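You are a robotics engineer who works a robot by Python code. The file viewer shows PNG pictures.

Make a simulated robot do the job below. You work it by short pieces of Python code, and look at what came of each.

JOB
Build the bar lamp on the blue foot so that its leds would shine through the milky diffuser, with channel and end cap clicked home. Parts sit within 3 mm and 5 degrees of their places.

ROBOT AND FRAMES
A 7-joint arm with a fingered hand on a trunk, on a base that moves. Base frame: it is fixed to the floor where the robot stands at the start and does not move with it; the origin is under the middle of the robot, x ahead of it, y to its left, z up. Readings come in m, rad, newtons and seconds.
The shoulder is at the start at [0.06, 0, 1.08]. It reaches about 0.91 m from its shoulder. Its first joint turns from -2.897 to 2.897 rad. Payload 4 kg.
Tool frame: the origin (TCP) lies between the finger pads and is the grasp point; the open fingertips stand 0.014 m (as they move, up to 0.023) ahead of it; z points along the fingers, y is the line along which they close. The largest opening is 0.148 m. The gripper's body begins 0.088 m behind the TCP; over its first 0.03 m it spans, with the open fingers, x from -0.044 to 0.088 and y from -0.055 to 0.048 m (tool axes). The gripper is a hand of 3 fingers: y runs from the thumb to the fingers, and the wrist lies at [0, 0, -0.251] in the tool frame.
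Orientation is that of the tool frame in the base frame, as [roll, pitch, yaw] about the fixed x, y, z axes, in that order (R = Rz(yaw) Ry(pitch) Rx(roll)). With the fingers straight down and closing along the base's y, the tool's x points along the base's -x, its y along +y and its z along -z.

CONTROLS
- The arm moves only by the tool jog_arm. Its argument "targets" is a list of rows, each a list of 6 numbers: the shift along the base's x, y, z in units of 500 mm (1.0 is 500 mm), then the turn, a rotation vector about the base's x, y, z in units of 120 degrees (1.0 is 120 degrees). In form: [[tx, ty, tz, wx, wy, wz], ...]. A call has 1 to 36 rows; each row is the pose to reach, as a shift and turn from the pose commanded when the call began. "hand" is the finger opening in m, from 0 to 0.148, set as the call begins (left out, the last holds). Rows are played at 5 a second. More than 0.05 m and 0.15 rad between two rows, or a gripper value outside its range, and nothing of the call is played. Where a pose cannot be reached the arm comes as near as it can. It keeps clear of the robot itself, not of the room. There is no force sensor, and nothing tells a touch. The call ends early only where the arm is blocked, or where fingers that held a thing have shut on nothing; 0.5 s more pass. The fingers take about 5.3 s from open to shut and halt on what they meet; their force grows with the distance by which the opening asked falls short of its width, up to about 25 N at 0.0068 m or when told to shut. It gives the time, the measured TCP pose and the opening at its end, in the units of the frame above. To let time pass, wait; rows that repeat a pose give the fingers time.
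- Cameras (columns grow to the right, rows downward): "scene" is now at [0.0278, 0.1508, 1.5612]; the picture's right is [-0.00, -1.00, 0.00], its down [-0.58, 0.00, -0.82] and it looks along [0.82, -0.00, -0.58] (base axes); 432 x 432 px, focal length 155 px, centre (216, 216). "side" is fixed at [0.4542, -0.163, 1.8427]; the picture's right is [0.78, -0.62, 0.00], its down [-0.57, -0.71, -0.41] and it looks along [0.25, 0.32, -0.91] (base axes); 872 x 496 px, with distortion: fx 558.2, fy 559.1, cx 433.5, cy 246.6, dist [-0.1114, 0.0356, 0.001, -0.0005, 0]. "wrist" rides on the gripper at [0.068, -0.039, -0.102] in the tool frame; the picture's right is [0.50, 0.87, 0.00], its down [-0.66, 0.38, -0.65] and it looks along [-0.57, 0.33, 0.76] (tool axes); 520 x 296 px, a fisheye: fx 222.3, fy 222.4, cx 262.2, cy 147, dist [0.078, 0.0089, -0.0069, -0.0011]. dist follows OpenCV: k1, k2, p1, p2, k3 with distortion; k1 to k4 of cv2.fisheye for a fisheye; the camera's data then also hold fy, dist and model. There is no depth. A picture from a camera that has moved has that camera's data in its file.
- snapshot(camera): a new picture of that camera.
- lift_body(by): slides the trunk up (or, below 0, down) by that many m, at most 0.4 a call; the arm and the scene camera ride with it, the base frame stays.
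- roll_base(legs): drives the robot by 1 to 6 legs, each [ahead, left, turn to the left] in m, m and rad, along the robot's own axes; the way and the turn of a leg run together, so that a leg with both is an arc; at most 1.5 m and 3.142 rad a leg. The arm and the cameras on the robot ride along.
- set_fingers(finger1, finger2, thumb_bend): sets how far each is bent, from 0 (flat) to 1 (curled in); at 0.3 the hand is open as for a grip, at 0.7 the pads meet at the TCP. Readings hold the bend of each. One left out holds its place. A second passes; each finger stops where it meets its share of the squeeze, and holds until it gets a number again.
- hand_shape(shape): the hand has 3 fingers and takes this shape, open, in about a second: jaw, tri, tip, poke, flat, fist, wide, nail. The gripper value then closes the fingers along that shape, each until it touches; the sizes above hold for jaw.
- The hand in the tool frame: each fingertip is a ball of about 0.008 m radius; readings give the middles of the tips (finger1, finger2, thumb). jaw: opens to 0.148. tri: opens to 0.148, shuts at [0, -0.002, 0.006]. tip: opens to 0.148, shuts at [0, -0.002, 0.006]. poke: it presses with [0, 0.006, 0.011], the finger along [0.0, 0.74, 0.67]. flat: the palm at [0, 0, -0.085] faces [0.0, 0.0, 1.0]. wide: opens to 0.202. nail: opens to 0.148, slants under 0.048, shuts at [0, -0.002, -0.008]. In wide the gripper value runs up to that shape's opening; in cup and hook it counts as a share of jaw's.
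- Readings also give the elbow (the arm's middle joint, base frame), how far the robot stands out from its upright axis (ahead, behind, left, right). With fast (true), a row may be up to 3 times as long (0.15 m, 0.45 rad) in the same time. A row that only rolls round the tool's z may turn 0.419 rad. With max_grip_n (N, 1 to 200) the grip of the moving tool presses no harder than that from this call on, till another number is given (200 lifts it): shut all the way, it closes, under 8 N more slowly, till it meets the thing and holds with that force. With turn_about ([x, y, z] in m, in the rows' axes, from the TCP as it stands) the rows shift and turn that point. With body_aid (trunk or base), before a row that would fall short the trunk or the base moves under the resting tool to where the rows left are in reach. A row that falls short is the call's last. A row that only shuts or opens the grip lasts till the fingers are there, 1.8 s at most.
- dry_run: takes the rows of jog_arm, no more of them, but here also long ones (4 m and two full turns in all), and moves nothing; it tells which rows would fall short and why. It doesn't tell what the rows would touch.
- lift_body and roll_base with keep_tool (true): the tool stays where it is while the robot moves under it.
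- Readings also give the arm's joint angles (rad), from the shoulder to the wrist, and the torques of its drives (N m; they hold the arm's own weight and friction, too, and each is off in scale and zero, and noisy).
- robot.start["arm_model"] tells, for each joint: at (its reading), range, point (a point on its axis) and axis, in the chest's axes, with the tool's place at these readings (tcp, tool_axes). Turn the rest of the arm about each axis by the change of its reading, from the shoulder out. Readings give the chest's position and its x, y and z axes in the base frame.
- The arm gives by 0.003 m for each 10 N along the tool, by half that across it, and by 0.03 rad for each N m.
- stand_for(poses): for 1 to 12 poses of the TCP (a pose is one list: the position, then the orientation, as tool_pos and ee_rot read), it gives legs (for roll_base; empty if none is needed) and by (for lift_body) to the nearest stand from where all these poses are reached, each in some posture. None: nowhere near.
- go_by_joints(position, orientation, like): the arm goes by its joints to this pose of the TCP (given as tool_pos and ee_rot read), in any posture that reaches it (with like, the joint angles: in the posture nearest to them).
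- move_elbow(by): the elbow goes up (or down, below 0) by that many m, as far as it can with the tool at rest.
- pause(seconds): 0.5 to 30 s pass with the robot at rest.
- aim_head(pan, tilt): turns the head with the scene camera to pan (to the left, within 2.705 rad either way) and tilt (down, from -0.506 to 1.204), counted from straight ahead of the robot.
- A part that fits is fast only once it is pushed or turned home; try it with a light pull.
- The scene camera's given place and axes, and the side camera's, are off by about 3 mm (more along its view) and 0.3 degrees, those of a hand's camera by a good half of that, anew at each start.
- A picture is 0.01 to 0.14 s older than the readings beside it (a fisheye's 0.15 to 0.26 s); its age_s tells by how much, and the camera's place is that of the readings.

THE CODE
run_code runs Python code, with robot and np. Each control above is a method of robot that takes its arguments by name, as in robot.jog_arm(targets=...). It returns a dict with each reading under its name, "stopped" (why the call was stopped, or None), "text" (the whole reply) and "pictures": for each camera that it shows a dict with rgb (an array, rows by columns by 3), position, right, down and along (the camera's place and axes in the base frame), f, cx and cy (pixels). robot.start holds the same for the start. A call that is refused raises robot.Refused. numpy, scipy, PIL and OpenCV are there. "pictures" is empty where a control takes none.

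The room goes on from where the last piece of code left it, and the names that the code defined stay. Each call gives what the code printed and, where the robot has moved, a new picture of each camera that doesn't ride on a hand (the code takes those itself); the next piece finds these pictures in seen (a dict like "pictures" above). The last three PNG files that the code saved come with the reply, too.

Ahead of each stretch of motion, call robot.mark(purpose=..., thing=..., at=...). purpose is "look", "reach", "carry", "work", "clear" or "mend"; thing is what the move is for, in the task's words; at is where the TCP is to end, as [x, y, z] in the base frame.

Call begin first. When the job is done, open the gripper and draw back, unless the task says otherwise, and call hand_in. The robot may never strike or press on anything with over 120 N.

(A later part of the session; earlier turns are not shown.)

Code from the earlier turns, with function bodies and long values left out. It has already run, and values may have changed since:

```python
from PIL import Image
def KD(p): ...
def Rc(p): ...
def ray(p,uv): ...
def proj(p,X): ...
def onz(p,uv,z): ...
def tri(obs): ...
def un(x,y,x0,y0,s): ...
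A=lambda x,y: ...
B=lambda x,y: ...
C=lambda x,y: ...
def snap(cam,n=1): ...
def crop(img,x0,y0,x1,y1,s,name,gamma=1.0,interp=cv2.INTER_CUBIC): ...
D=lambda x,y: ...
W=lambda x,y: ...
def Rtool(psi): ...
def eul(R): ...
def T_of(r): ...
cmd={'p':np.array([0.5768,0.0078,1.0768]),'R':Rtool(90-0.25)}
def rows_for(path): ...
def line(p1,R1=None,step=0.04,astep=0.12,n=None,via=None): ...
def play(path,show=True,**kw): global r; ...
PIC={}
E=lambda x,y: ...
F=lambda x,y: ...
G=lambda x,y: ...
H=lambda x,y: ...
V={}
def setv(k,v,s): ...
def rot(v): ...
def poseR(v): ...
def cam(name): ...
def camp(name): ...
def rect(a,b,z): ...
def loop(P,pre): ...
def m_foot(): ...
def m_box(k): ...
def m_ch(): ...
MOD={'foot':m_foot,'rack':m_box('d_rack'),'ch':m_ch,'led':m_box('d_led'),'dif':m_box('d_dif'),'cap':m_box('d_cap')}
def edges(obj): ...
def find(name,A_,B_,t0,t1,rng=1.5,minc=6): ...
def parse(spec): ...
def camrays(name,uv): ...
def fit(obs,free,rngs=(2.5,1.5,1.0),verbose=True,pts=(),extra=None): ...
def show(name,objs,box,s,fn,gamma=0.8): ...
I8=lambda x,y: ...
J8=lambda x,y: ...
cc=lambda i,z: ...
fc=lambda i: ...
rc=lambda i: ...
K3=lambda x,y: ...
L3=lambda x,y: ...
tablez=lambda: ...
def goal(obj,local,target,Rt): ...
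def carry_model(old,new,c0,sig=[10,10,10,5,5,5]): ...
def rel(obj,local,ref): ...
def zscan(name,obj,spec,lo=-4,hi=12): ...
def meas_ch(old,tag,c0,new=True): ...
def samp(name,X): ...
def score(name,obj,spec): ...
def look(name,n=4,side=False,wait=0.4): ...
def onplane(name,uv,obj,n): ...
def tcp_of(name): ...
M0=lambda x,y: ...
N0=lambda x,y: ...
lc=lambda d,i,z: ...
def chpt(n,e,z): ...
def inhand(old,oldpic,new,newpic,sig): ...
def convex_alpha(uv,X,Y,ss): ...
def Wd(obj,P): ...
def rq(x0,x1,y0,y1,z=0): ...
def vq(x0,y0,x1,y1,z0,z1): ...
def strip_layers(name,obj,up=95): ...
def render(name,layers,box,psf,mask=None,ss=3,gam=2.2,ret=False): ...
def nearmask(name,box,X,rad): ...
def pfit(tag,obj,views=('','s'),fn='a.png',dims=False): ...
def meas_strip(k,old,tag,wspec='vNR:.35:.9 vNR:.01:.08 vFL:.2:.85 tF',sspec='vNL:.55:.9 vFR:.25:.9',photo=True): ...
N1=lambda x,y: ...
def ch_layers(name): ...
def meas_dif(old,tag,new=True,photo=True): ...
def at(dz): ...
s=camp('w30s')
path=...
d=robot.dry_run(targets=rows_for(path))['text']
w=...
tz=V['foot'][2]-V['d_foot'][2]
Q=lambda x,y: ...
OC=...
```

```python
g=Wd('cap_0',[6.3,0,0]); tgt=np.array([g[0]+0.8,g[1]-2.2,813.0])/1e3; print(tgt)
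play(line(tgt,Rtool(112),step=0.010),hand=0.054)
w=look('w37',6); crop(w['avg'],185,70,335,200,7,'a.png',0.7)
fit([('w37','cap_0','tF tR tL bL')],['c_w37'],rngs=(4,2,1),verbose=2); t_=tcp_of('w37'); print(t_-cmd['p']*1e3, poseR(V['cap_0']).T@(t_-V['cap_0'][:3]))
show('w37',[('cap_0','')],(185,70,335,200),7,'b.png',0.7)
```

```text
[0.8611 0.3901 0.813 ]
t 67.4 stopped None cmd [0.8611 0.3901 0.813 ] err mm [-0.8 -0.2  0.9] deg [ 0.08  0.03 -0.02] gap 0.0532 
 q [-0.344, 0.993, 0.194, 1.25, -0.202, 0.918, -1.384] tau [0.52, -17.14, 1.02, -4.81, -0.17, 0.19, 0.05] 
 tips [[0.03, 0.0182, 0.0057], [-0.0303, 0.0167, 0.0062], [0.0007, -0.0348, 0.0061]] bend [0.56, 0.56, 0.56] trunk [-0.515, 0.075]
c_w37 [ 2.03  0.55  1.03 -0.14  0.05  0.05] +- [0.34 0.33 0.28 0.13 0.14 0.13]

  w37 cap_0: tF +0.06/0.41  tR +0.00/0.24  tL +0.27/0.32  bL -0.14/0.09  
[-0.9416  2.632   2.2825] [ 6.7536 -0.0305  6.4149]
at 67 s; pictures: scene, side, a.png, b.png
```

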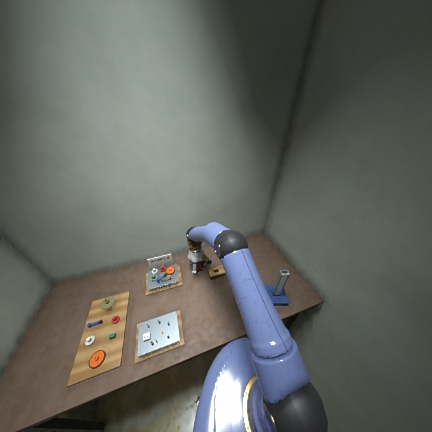

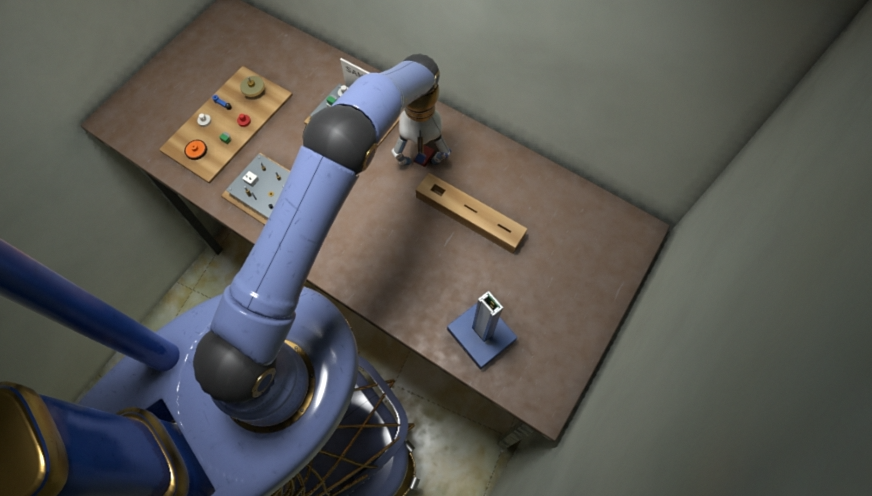

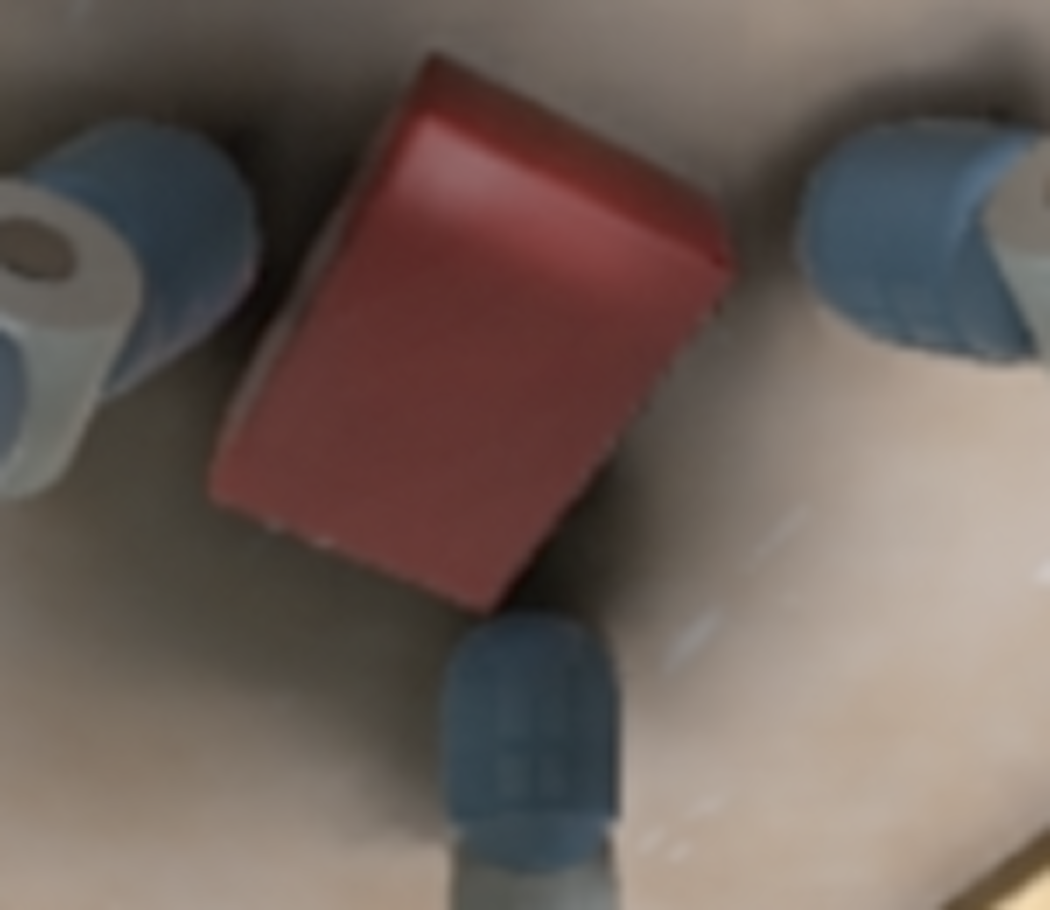

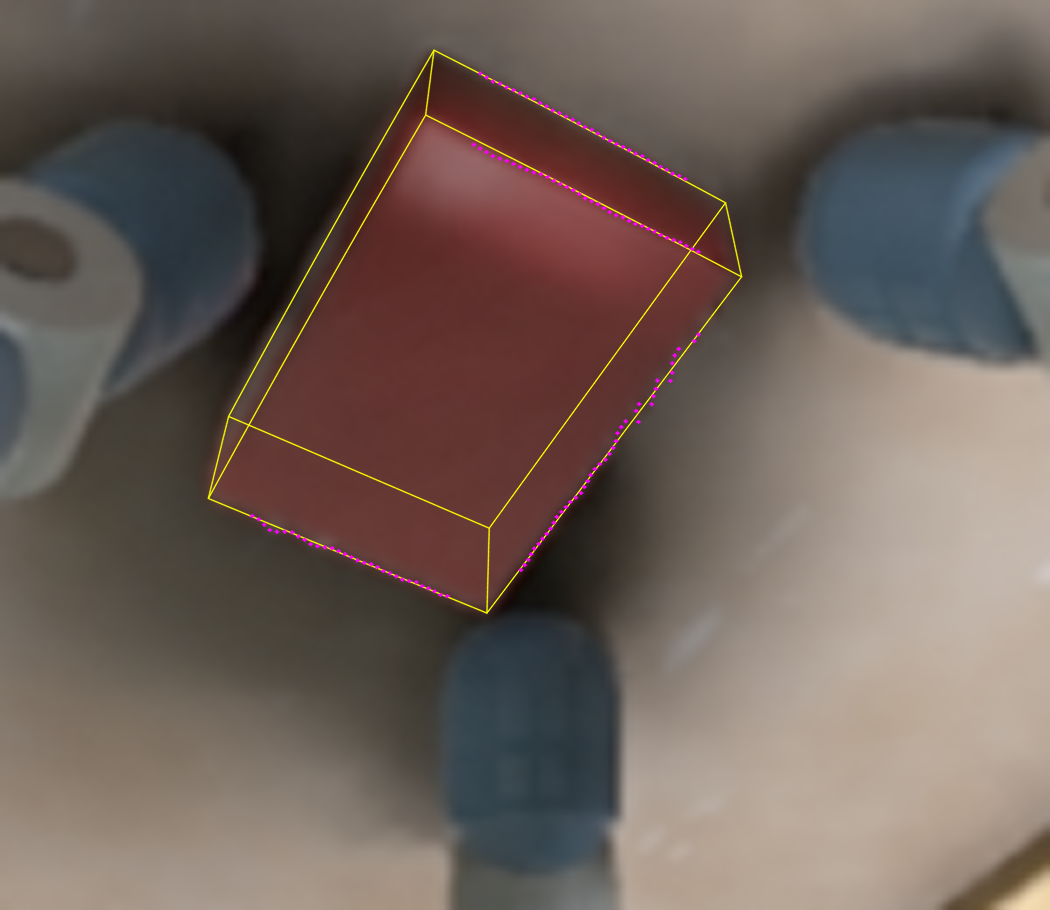

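```python
play(line(cmd['p']+[0,0,0.0006],n=1),hand=0.036,max_grip_n=8)
w=look('w38',6,wait=2.0); crop(w['avg'],185,70,335,200,7,'a.png',0.7);
```

```text
t 68.9 stopped None cmd [0.8611 0.3901 0.8136] err mm [0.1 0.9 0.6] deg [-0.14 -0.06 -0.02] gap 0.0394 
 q [-0.344, 0.993, 0.192, 1.251, -0.204, 0.916, -1.382] tau [-0.25, -18.36, 1.36, -4.94, 0.05, 0.04, 0.08] 
 tips [[0.0218, 0.0138, 0.0045], [-0.0188, 0.0128, 0.003], [0.0007, -0.0271, 0.0048]] bend [0.61, 0.63, 0.59] trunk [-0.515, 0.075]
at 69 s; pictures: scene, side, a.png
```

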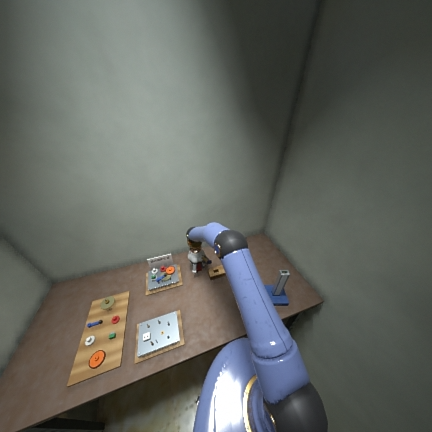

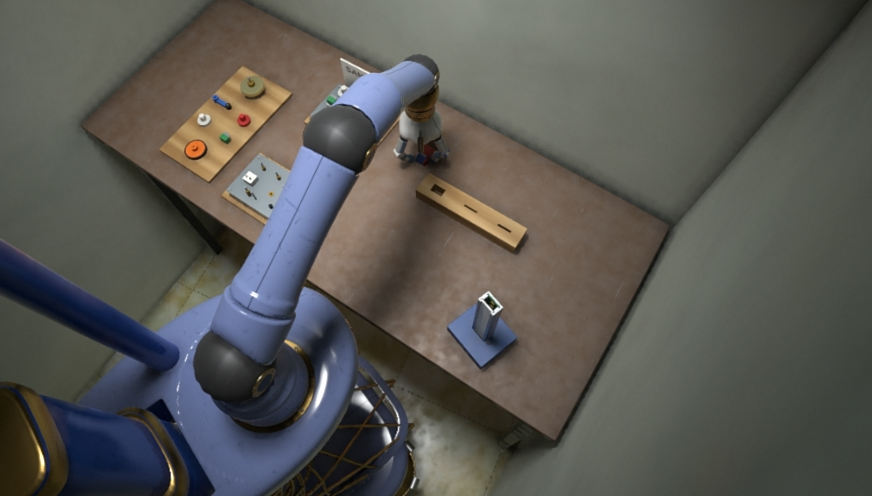

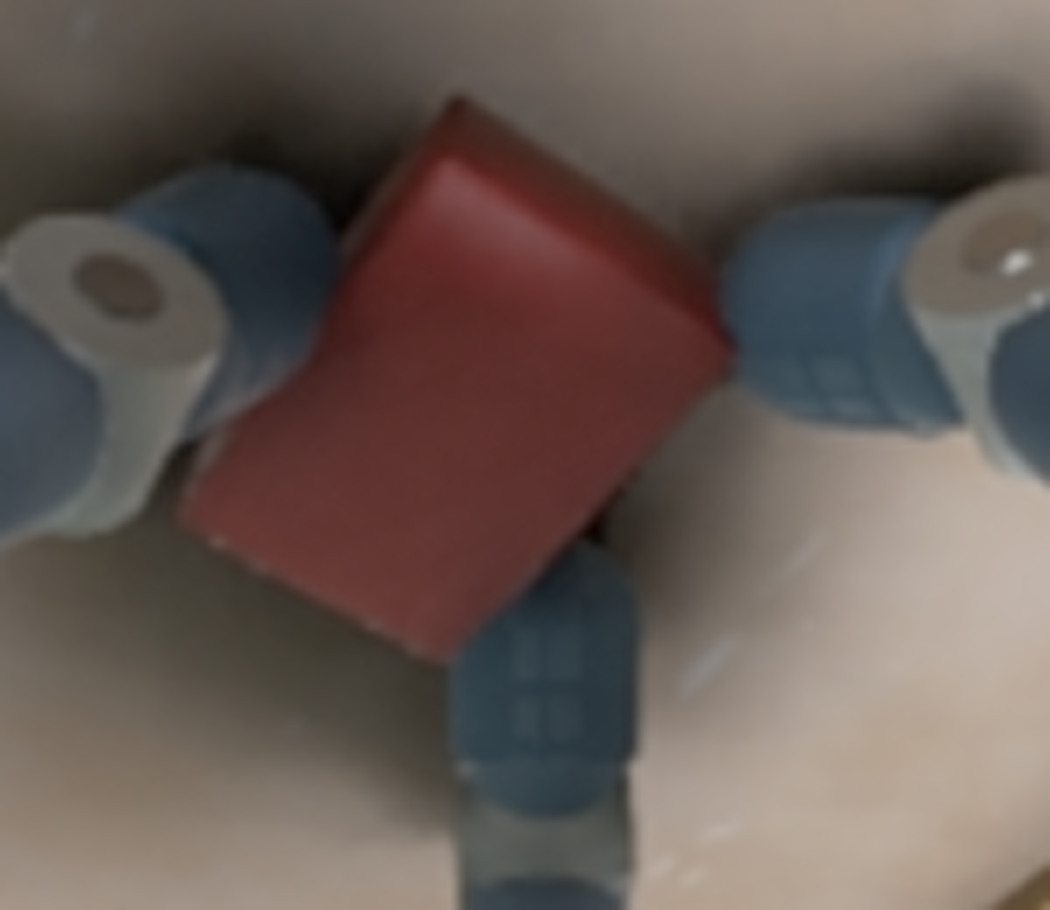

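```python
robot.mark(purpose="carry",thing="end cap",at=[0.706,0.0,1.02])
play(line(cmd['p']+[0,0,0.04],step=0.009))
w=look('w39',8,side=True,wait=1.0); crop(w['avg'],185,70,335,200,7,'a.png',0.7);
a=crop(PIC['w38']['avg'],185,70,335,200,5,None,.7); b=crop(w['avg'],185,70,335,200,5,None,.7); Image.fromarray(np.clip(128+2*(a.astype(int)-b),0,255).astype(np.uint8)).save('c.png')
```

```text
t 70.5 stopped None cmd [0.8611 0.3901 0.8536] err mm [-0.6 -0.6  0.6] deg [-0.08 -0.03 -0.02] gap 0.0374 
 q [-0.335, 0.927, 0.206, 1.251, -0.197, 0.983, -1.389] tau [-0.08, -18.21, 1.22, -5.83, -0.04, 0.2, 0.08] 
 tips [[0.0191, 0.0114, 0.0039], [-0.0221, 0.0119, 0.0051], [0.0003, -0.0231, 0.0049]] bend [0.63, 0.61, 0.6] trunk [-0.515, 0.075]
at 71 s; pictures: scene, side, a.png, c.png
```

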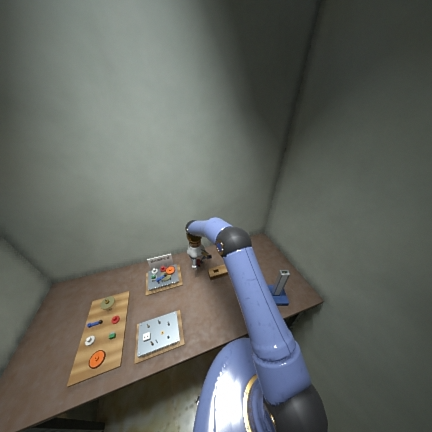

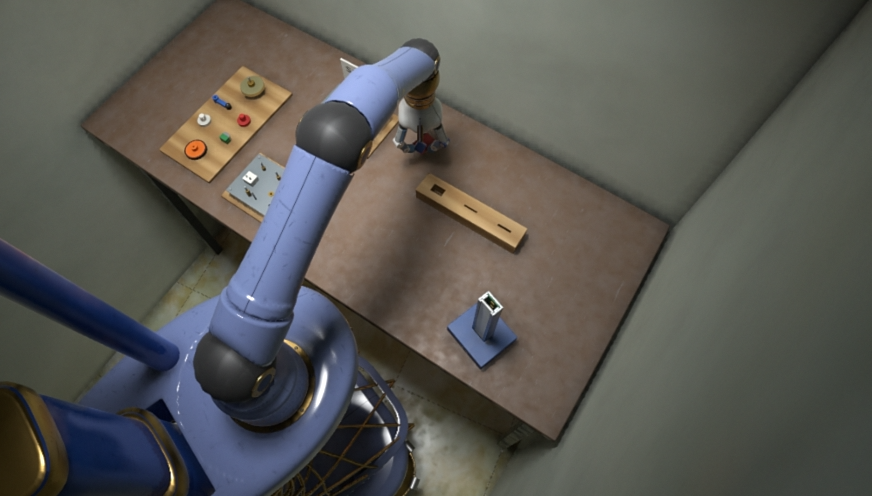

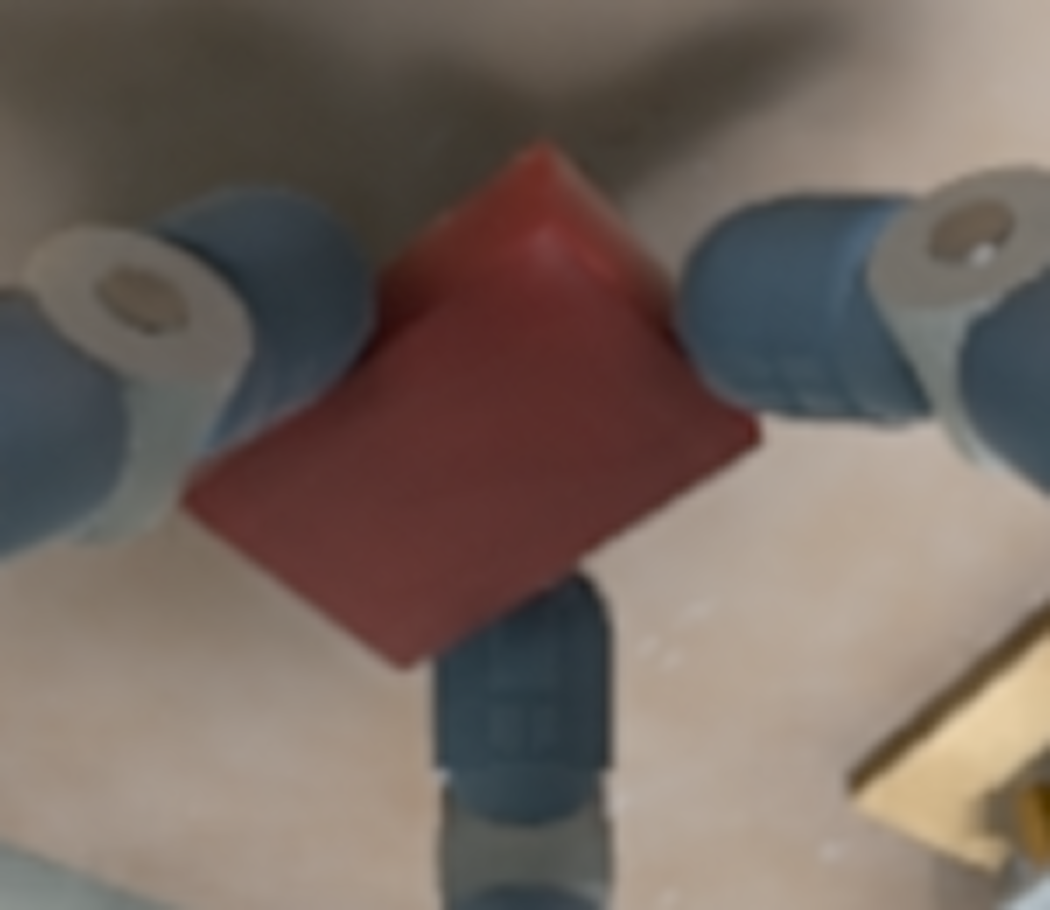

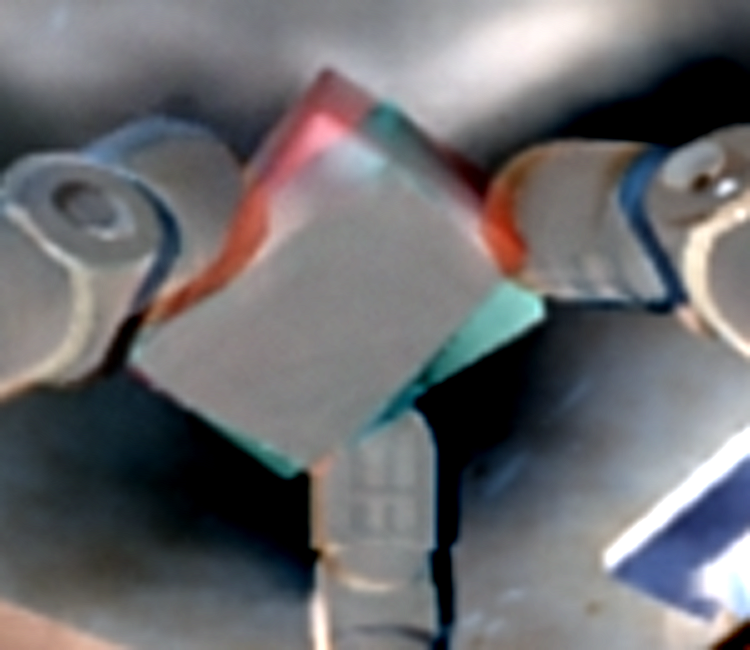

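```python
U=lambda x,y:un(x,y,185,70,7)
def tool_rel(name,obj):
    c=PIC[name]['cmd']; R=poseR(V[obj]); t=tcp_of(name)
    return np.round([R.T@(t+c['R']@np.array(f)*1e3-V[obj][:3]) for f in PIC[name]['r']['fingertips']],1)
carry_model('cap_0','cap_39',PIC['w38']['cmd'],[10,10,3,10,10,40]); cam('w39')
fit([],['cap_39'],rngs=(1,),pts=[('w39','cap_39',lc('d_cap',0,0),U(765,437)),('w39','cap_39',lc('d_cap',1,0),U(402,674)),('w39','cap_39',lc('d_cap',2,0),U(177,500)),('w39','cap_39',lc('d_cap',3,1),U(545,138)),('w39','cap_39',lc('d_cap',3,0),U(545,215))])
fit([('w39','cap_39','tF:.05:.95 tR:.08:.92 bN:.6:.95 bL:.05:.5')],['cap_39'],rngs=(1.5,1),verbose=2)
print(tool_rel('w39','cap_39'))
show('w39',[('cap_39','')],(200,80,305,175),10,'a.png',0.6); crop(PIC['w39']['avg'],200,80,305,175,10,'b.png',0.6);
```

```text
cap_39 [867.39 389.91 850.82  -0.45  -0.25  92.65] +- [0.3  0.35 0.63 0.83 0.73 0.37]
cap_39 [866.56 389.14 852.5   -0.83  -0.02  92.9 ] +- [0.12 0.18 0.28 0.78 0.57 0.3 ]

  w39 cap_39: tF -0.04/0.26  tR +0.00/0.06  bN -0.02/0.32  bL -0.02/0.27  
[[  6.9  26.9  -2. ]
 [ 20.9 -11.9  -3. ]
 [-19.5  -2.2  -3.4]]
at 71 s; pictures: a.png, b.png
```

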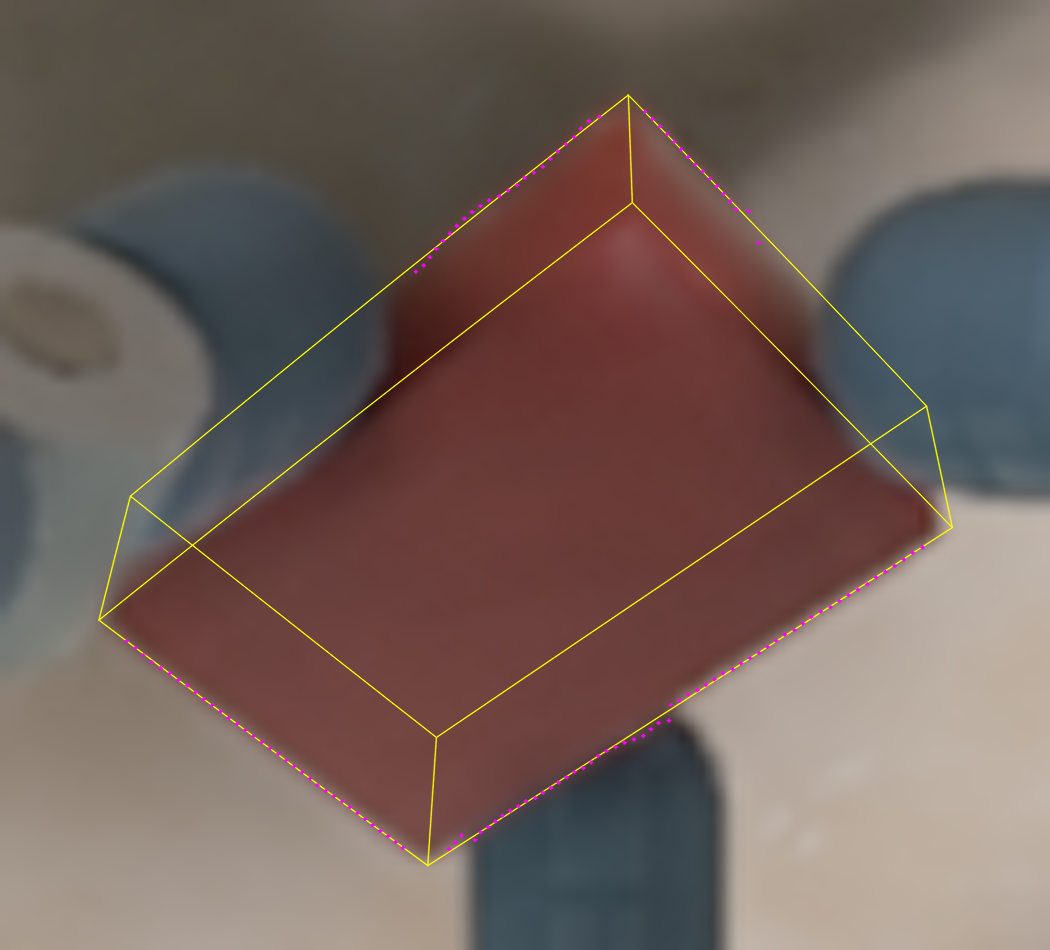

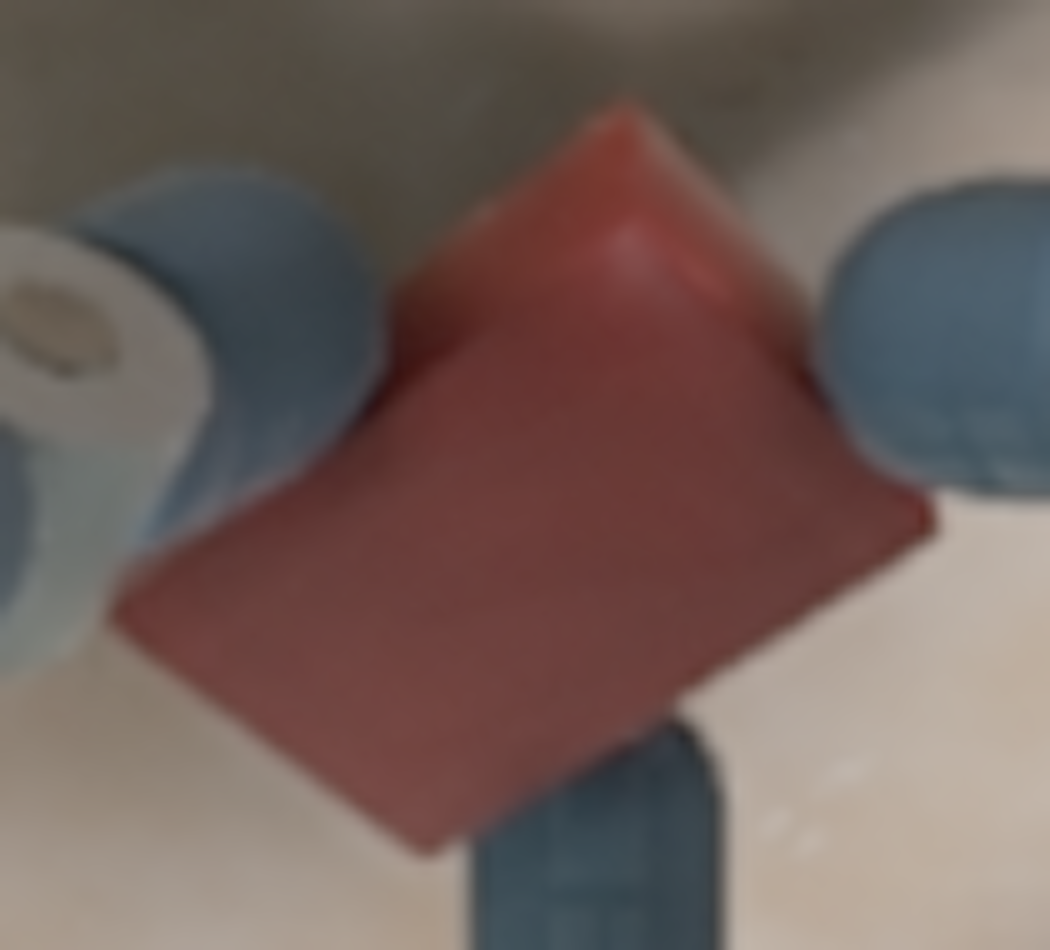

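```python
Rch=poseR([0,0,0,-0.1,0.1,0.3])
c0=dict(cmd); p,R=goal('cap_39',[0,0,-12],chpt(0,0,22),Rch); print(p)
path=line(p,R,via=[[0.855,0.375,1.0],[0.75,0.12,1.06],p+[0.008,0.02,0.02]],step=0.035,astep=0.12)
d=robot.dry_run(targets=rows_for(path))['text']; print(d)
if d.startswith('every'):
    robot.mark(purpose="carry",thing="end cap",at=[float(v) for v in p-[0,0,0.02]])
    play(path)
    w=look('w40',8,side=True); carry_model('cap_39','cap_40',c0,[3,3,3,3,3,10])
    crop(w['avg'],185,0,335,180,6,'a.png',0.7); crop(PIC['w40s']['avg'],460,265,535,340,13,'b.png',0.7); crop(w['avg'],200,70,305,175,10,'c.png',0.6);
```

```text
[0.7018 0.0059 1.0288]
every row is in reach
fingertips at the last pose, as now bent (base frame): [[0.706, 0.028, 1.025], [0.72, -0.012, 1.024], [0.679, -0.002, 1.024]]
t 74.2 stopped None cmd [0.7018 0.0059 1.0288] err mm [-1.4 -1.1  1.2] deg [-0.14 -0.25  0.15] gap 0.0344 
 q [0.143, 0.14, -0.227, 1.951, 0.038, 1.038, -0.733] tau [-0.48, -9.67, 0.1, -5.74, -0.1, 0.09, 0.1] 
 tips [[0.0213, 0.0125, 0.0056], [-0.0235, 0.0121, 0.0063], [-0.0003, -0.0252, 0.0067]] bend [0.61, 0.6, 0.61] trunk [-0.515, 0.075]
at 74 s; pictures: scene, side, a.png, b.png, c.png
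```

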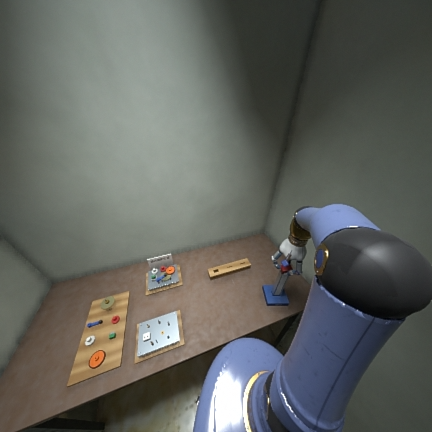

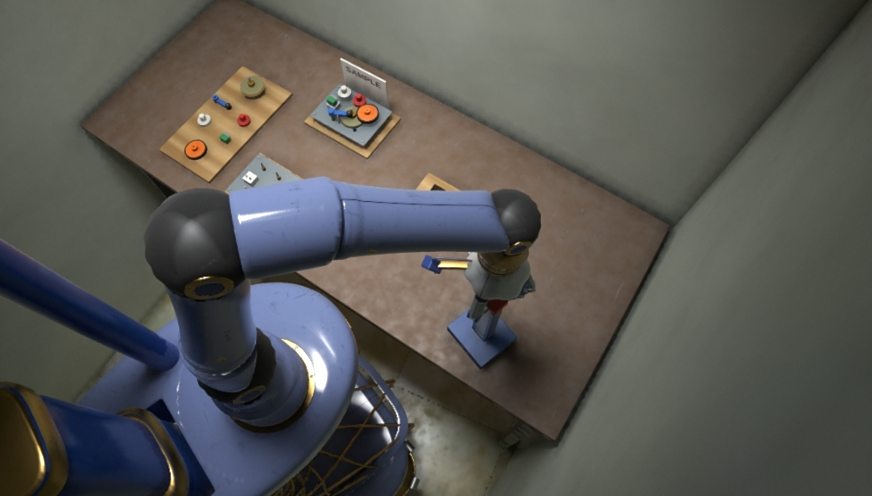

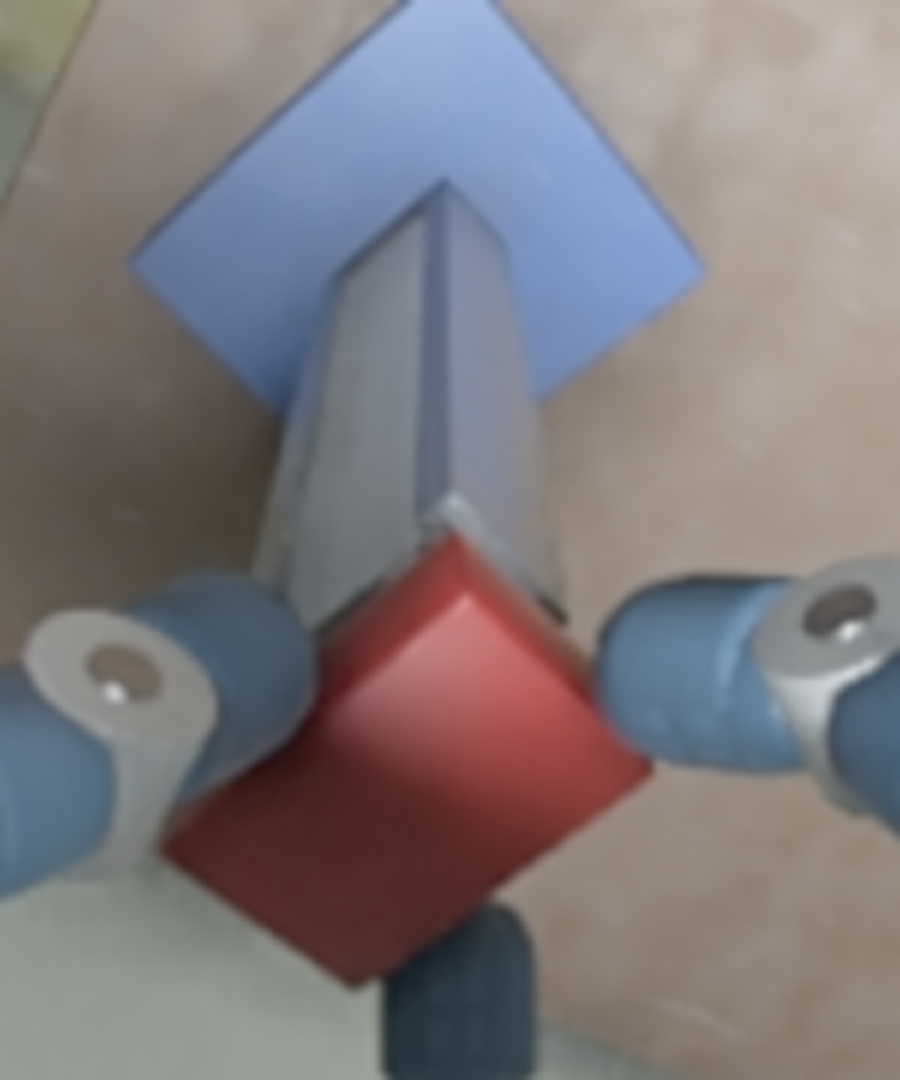

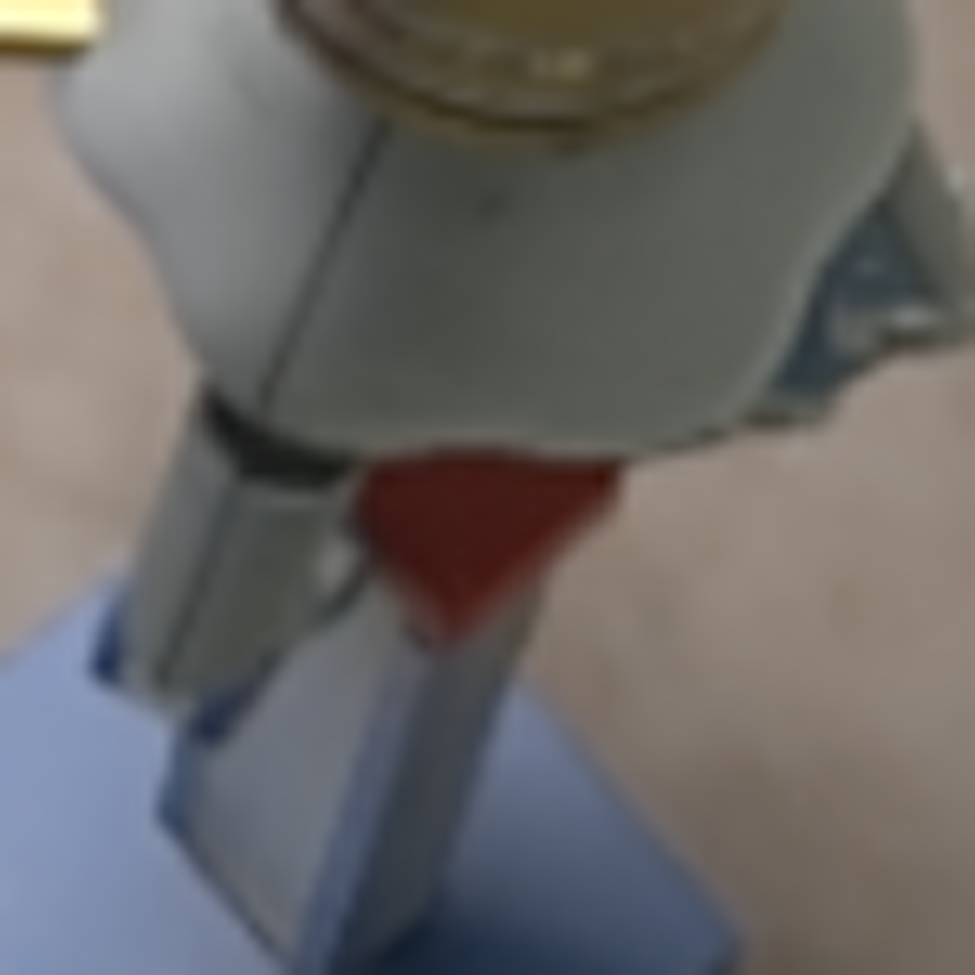

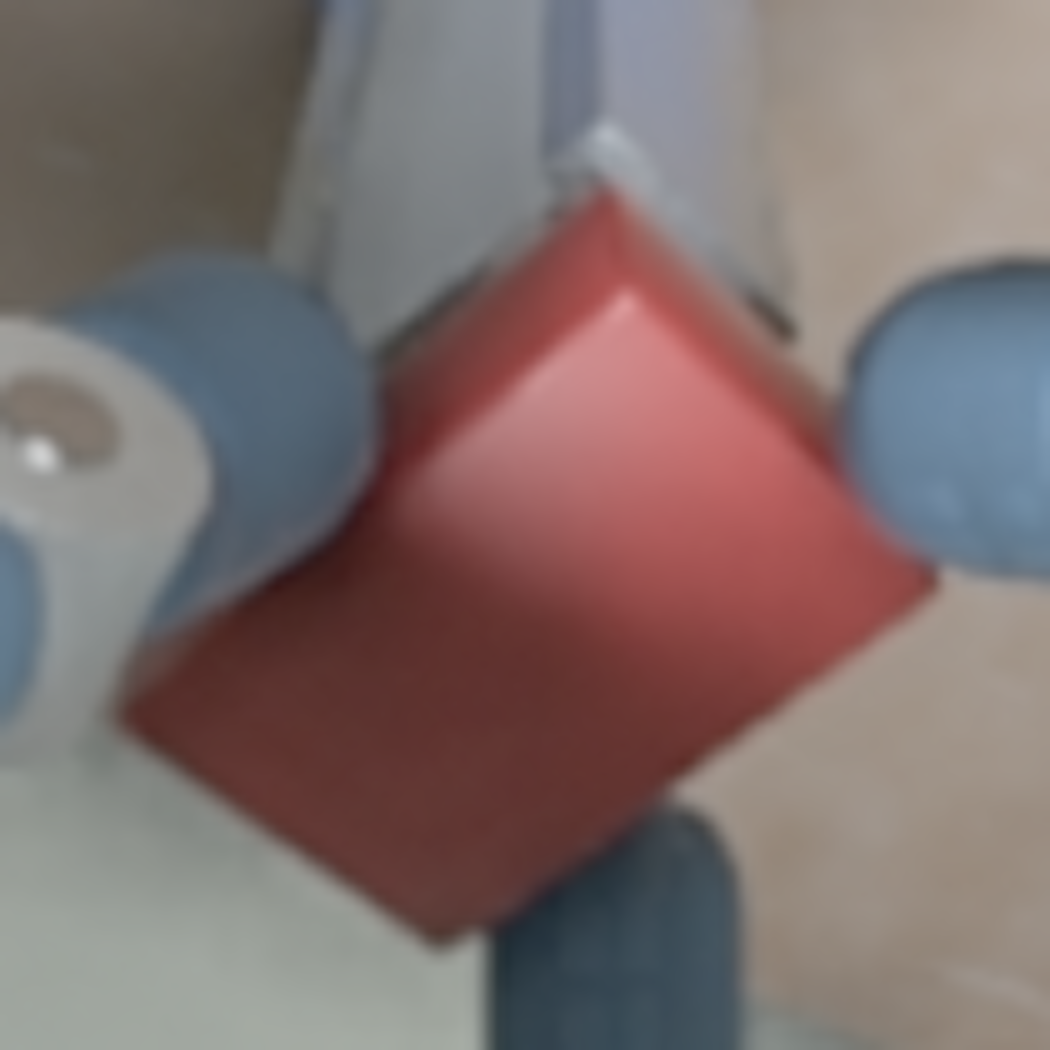

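```python
footC='tN:.03:.8 tR:.45:.97 tF:.03:.4 tL:.2:.97'
bg40=[('w40','foot',footC),('w40','ch_F','vNR:.2:.5 vNR:.6:.95 vNL:.03:.9 vFL:.45:.9 vlL:.05:.9 lipL:.4:.8 tL:.05:.3 tL:.75:.95 bN bL')]
fit(bg40[:1],['c_w40'],rngs=(2,1)); fit(bg40,['c_w40'],rngs=(1.5,1),verbose=2); print(tcp_of('w40')-cmd['p']*1e3)
Z=lambda x,y:un(x,y,200,70,10)
fit([],['cap_40'],rngs=(1,),pts=[('w40','cap_40',lc('d_cap',0,0),Z(947,585)),('w40','cap_40',lc('d_cap',1,0),Z(440,955)),('w40','cap_40',lc('d_cap',2,0),Z(108,718)),('w40','cap_40',lc('d_cap',3,1),Z(612,182)),('w40','cap_40',lc('d_cap',3,0),Z(630,285))])
capW='tF:.05:.95 tR:.08:.92 tN:.6:.95 tL:.05:.55'; capB=' bN:.75:.97 bL:.03:.25'
fit([('w40','cap_40',capW)],['cap_40'],rngs=(1.5,1),verbose=2); print(rel('cap_40',[0,0,-12],'ch_F'))
fit([('w40','cap_40',capW+capB)],['cap_40'],rngs=(1.5,1),verbose=2); print(rel('cap_40',[0,0,-12],'ch_F'))
show('w40s',[('cap_40',''),('ch_F','tN tR vNR vFR')],(475,285,520,330),22,'b.png',0.6)
fit([('w40','cap_40',capW+capB),('w40s','cap_40','bN:.03:.25 bR:.1:.9')],['cap_40'],rngs=(1.5,1),verbose=2); print(rel('cap_40',[0,0,-12],'ch_F')); print(tool_rel('w40','cap_40'))
show('w40',[('cap_40',''),('ch_F','tN tL vNR vNL vFL bN bL'),('foot','tN tL tR tF')],(200,0,310,175),7,'a.png',0.7)
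```

```text
c_w40 [ 1.26  0.38  0.53 -0.07  0.15  0.32] +- [0.65 0.64 0.53 0.11 0.11 0.11]
c_w40 [ 2.52  2.13 -0.94  0.18  0.34 -0.18] +- [0.22 0.26 0.42 0.05 0.07 0.08]

  w40 foot: tN +0.21/0.07  tR -0.15/0.21  tF +0.13/0.13  tL +0.15/0.10  
  w40 ch_F: vNR -0.36/0.13  vNR -0.12/0.35  vNL +0.32/0.22  vFL -0.02/0.21  vlL +0.21/0.17  tL -0.54/0.31  tL +0.13/0.12  bN -0.07/0.04  bL -0.66/0.10  
[0.1757 0.3448 2.6677]
cap_40 [ 700.82    1.72 1027.02   -2.89    1.7     1.59] +- [0.33 0.29 0.62 0.73 0.81 0.37]
cap_40 [ 701.88    1.05 1026.     -3.68    2.      2.13] +- [0.32 0.28 0.55 0.51 0.5  0.27]

  w40 cap_40: tF +0.02/0.18  tR -0.04/0.11  tN -0.01/0.14  tL -0.00/0.21  
(array([ 0.93, -0.19, 20.31]), array([-3.52,  1.89,  1.59]))
cap_40 [ 701.08    1.78 1027.39   -2.65    3.29    2.56] +- [0.15 0.12 0.26 0.29 0.32 0.24]

  w40 cap_40: tF +0.00/0.20  tR +0.04/0.31  tN +0.08/0.18  tL +0.05/0.14  bN -0.15/0.24  bL -0.04/0.12  
(array([-0.13,  0.75, 21.71]), array([-2.44,  3.16,  2.03]))
cap_40 [ 701.09    1.74 1027.34   -2.7     3.28    2.47] +- [0.13 0.11 0.24 0.28 0.31 0.23]

  w40 cap_40: tF +0.00/0.20  tR +0.06/0.30  tN +0.08/0.18  tL +0.04/0.14  bN -0.14/0.24  bL -0.04/0.11  
  w40s cap_40: bN -0.64/0.59  bR -0.76/0.68  
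(array([-0.12,  0.71, 21.66]), array([-2.5 ,  3.15,  1.93]))
[[  6.9  28.5   0.2]
 [ 19.6 -14.4  -1.4]
 [-22.7  -3.   -4.3]]
at 74 s; pictures: b.png, a.png
```

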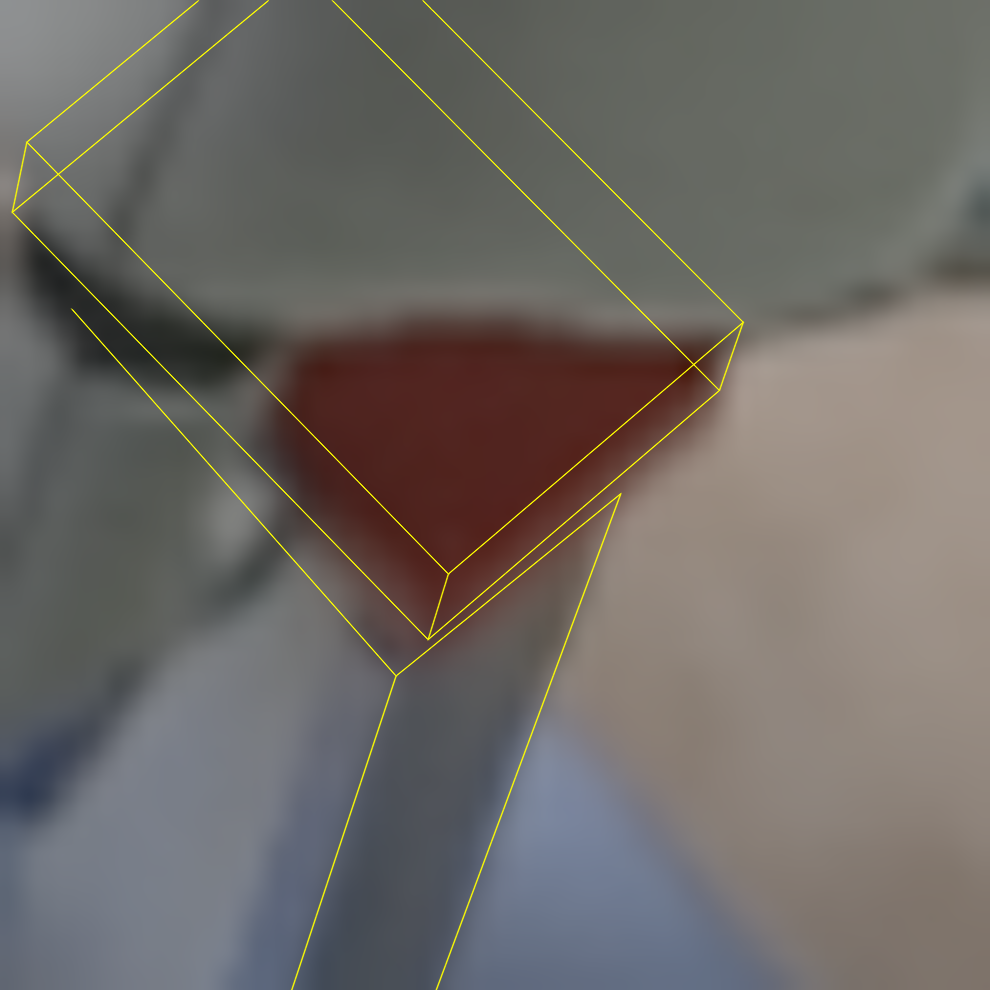

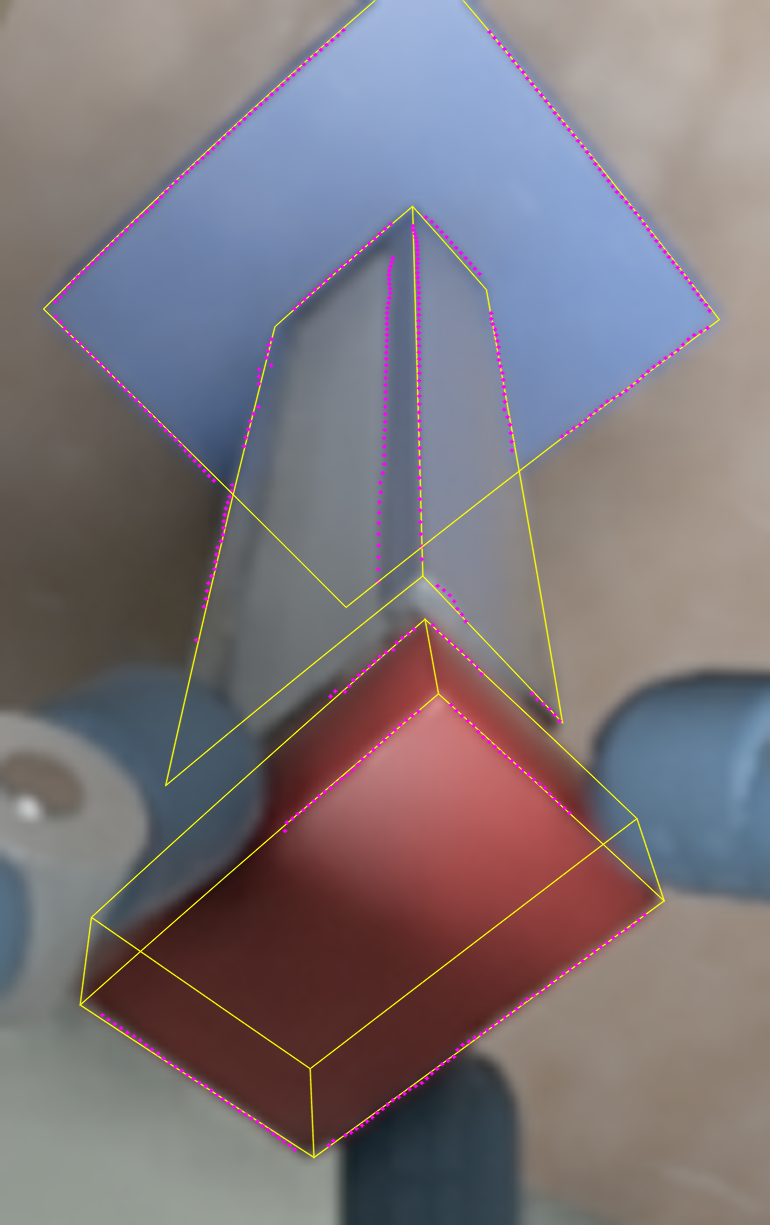

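```python
def m_cap():
    a,b,h,bv=V['d_cap']; E=m_box('d_cap')(); P=lambda *v:np.array(v,float)
    E['tN']=(P(-a+bv,-b,0),P(-a+bv,b,0)); E['tL']=(P(-a,b-bv,0),P(a,b-bv,0)); return E
MOD['cap']=m_cap; setv('d_cap',[14.4,21.5,12.3,0.2],[.5,.5,1,.3])
find.__defaults__=(1.5,3)
OC=[('w36','cap_0','tF:.05:.95 tR:.05:.95 tL tN:.6:.95 bL:.05:.95 bN:.05:.95 vFL:.25:.75 vNR:.25:.75'),('w37','cap_0','tF:.05:.95 tR:.05:.95 tL tN:.7:.95 bL:.05:.95 bN:.05:.95 vFL:.25:.75 vNR:.25:.75'),('w36','rack','tF:.01:.06'),('w30s','cap_0','tF tR tL tN bL bN'),('w2','cap_0','tR tN tL:.15:.6 bL:.15:.6'),('w1','cap_0','tR tF tL bL'),('w5','cap_0','tL bL tN:.5:.9 tF:.1:.6')]
offs=lambda n:tcp_of(n)-PIC[n]['cmd']['p']*1e3
fit(OC,['cap_0','d_cap','c_w36','c_w37'],rngs=(1.2,0.9),verbose=2); print(offs('w36'),offs('w37'))
fit(OC,['cap_0','d_cap','c_w36','c_w37'],rngs=(1.2,0.9),verbose=2,extra=lambda:(offs('w37')-offs('w36')-[0,0,0.8])/.5); print(offs('w36'),offs('w37'))
show('w37',[('cap_0','')],(208,70,298,165),11,'a.png',0.5); show('w36',[('cap_0','')],(210,52,295,137),12,'b.png',0.5)
```

```text
cap_0 [862.6  386.24 808.77  -0.    -0.   112.08] +- [0.19 0.22 0.39 0.   0.   0.15]
d_cap [14.54 21.69 12.07  0.46] +- [0.07 0.1  0.25 0.08]
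c_w36 [ 0.31 -0.7   1.69  0.09  0.22 -0.04] +- [0.34 0.39 0.41 0.12 0.12 0.12]
c_w37 [ 1.98  0.8   0.73 -0.06  0.12  0.11] +- [0.31 0.34 0.4  0.13 0.13 0.13]

  w36 cap_0: tF +0.00/0.23  tR -0.09/0.15  tL -0.05/0.16  tN +0.14/0.29  bL -0.03/0.10  bN -0.14/0.35  vFL -0.86/0.07  vNR +0.00/0.18  
  w37 cap_0: tF -0.27/0.36  tR +0.01/0.23  tL -0.01/0.29  tN +0.12/0.27  bL -0.08/0.10  bN -0.20/0.27  vFL -0.47/0.21  vNR +0.04/0.11  
  w36 rack: tF +0.01/0.06  
  w30s cap_0: tF +0.09/0.08  tR +0.15/0.06  tL -0.34/0.10  tN -0.15/0.04  bL +0.14/0.07  bN -0.05/0.05  
  w2 cap_0: tR +0.05/0.12  tN +0.22/0.12  tL -0.24/0.08  bL +0.43/0.05  
  w1 cap_0: tR +0.15/0.16  tF -0.03/0.11  tL -0.39/0.19  bL +0.23/0.17  
  w5 cap_0: tL -0.10/0.21  bL +0.05/0.09  tN -0.02/0.08  tF -0.11/0.10  
[-0.3606  2.3758 -1.5409] [-0.9061  2.5961  2.6766]
cap_0 [862.77 386.42 808.41  -0.    -0.   112.14] +- [0.19 0.21 0.38 0.   0.   0.16]
d_cap [14.62 21.79 11.89  0.51] +- [0.07 0.1  0.26 0.09]
c_w36 [ 0.41 -0.01  1.01  0.24  0.21 -0.07] +- [0.3  0.34 0.4  0.11 0.1  0.12]
c_w37 [ 1.88  0.26  1.23 -0.25  0.13  0.1 ] +- [0.28 0.31 0.39 0.12 0.12 0.13]

  w36 cap_0: tF -0.10/0.19  tR -0.25/0.15  tL -0.09/0.16  tN +0.11/0.29  bL -0.14/0.10  bN -0.22/0.35  vFL -0.79/0.07  vNR -0.04/0.17  
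  w37 cap_0: tF -0.07/0.35  tR +0.14/0.23  tL +0.02/0.28  tN +0.08/0.28  bL +0.01/0.11  bN -0.19/0.27  vFL -0.65/0.16  vNR +0.15/0.11  
  w36 rack: tF +0.05/0.06  
  w30s cap_0: tF +0.15/0.08  tR +0.20/0.06  tL -0.34/0.10  tN -0.10/0.04  bL +0.14/0.07  bN -0.05/0.06  
  w2 cap_0: tR +0.05/0.12  tN +0.22/0.12  tL -0.19/0.07  bL +0.43/0.05  
  w1 cap_0: tR +0.05/0.13  tF -0.05/0.11  tL -0.34/0.19  bL +0.23/0.16  
  w5 cap_0: tL -0.09/0.20  bL +0.04/0.08  tN -0.02/0.09  tF -0.08/0.10  
[-0.3832  2.5002 -0.5798] [-0.8854  2.4727  1.9453]
at 74 s; pictures: a.png, b.png
```

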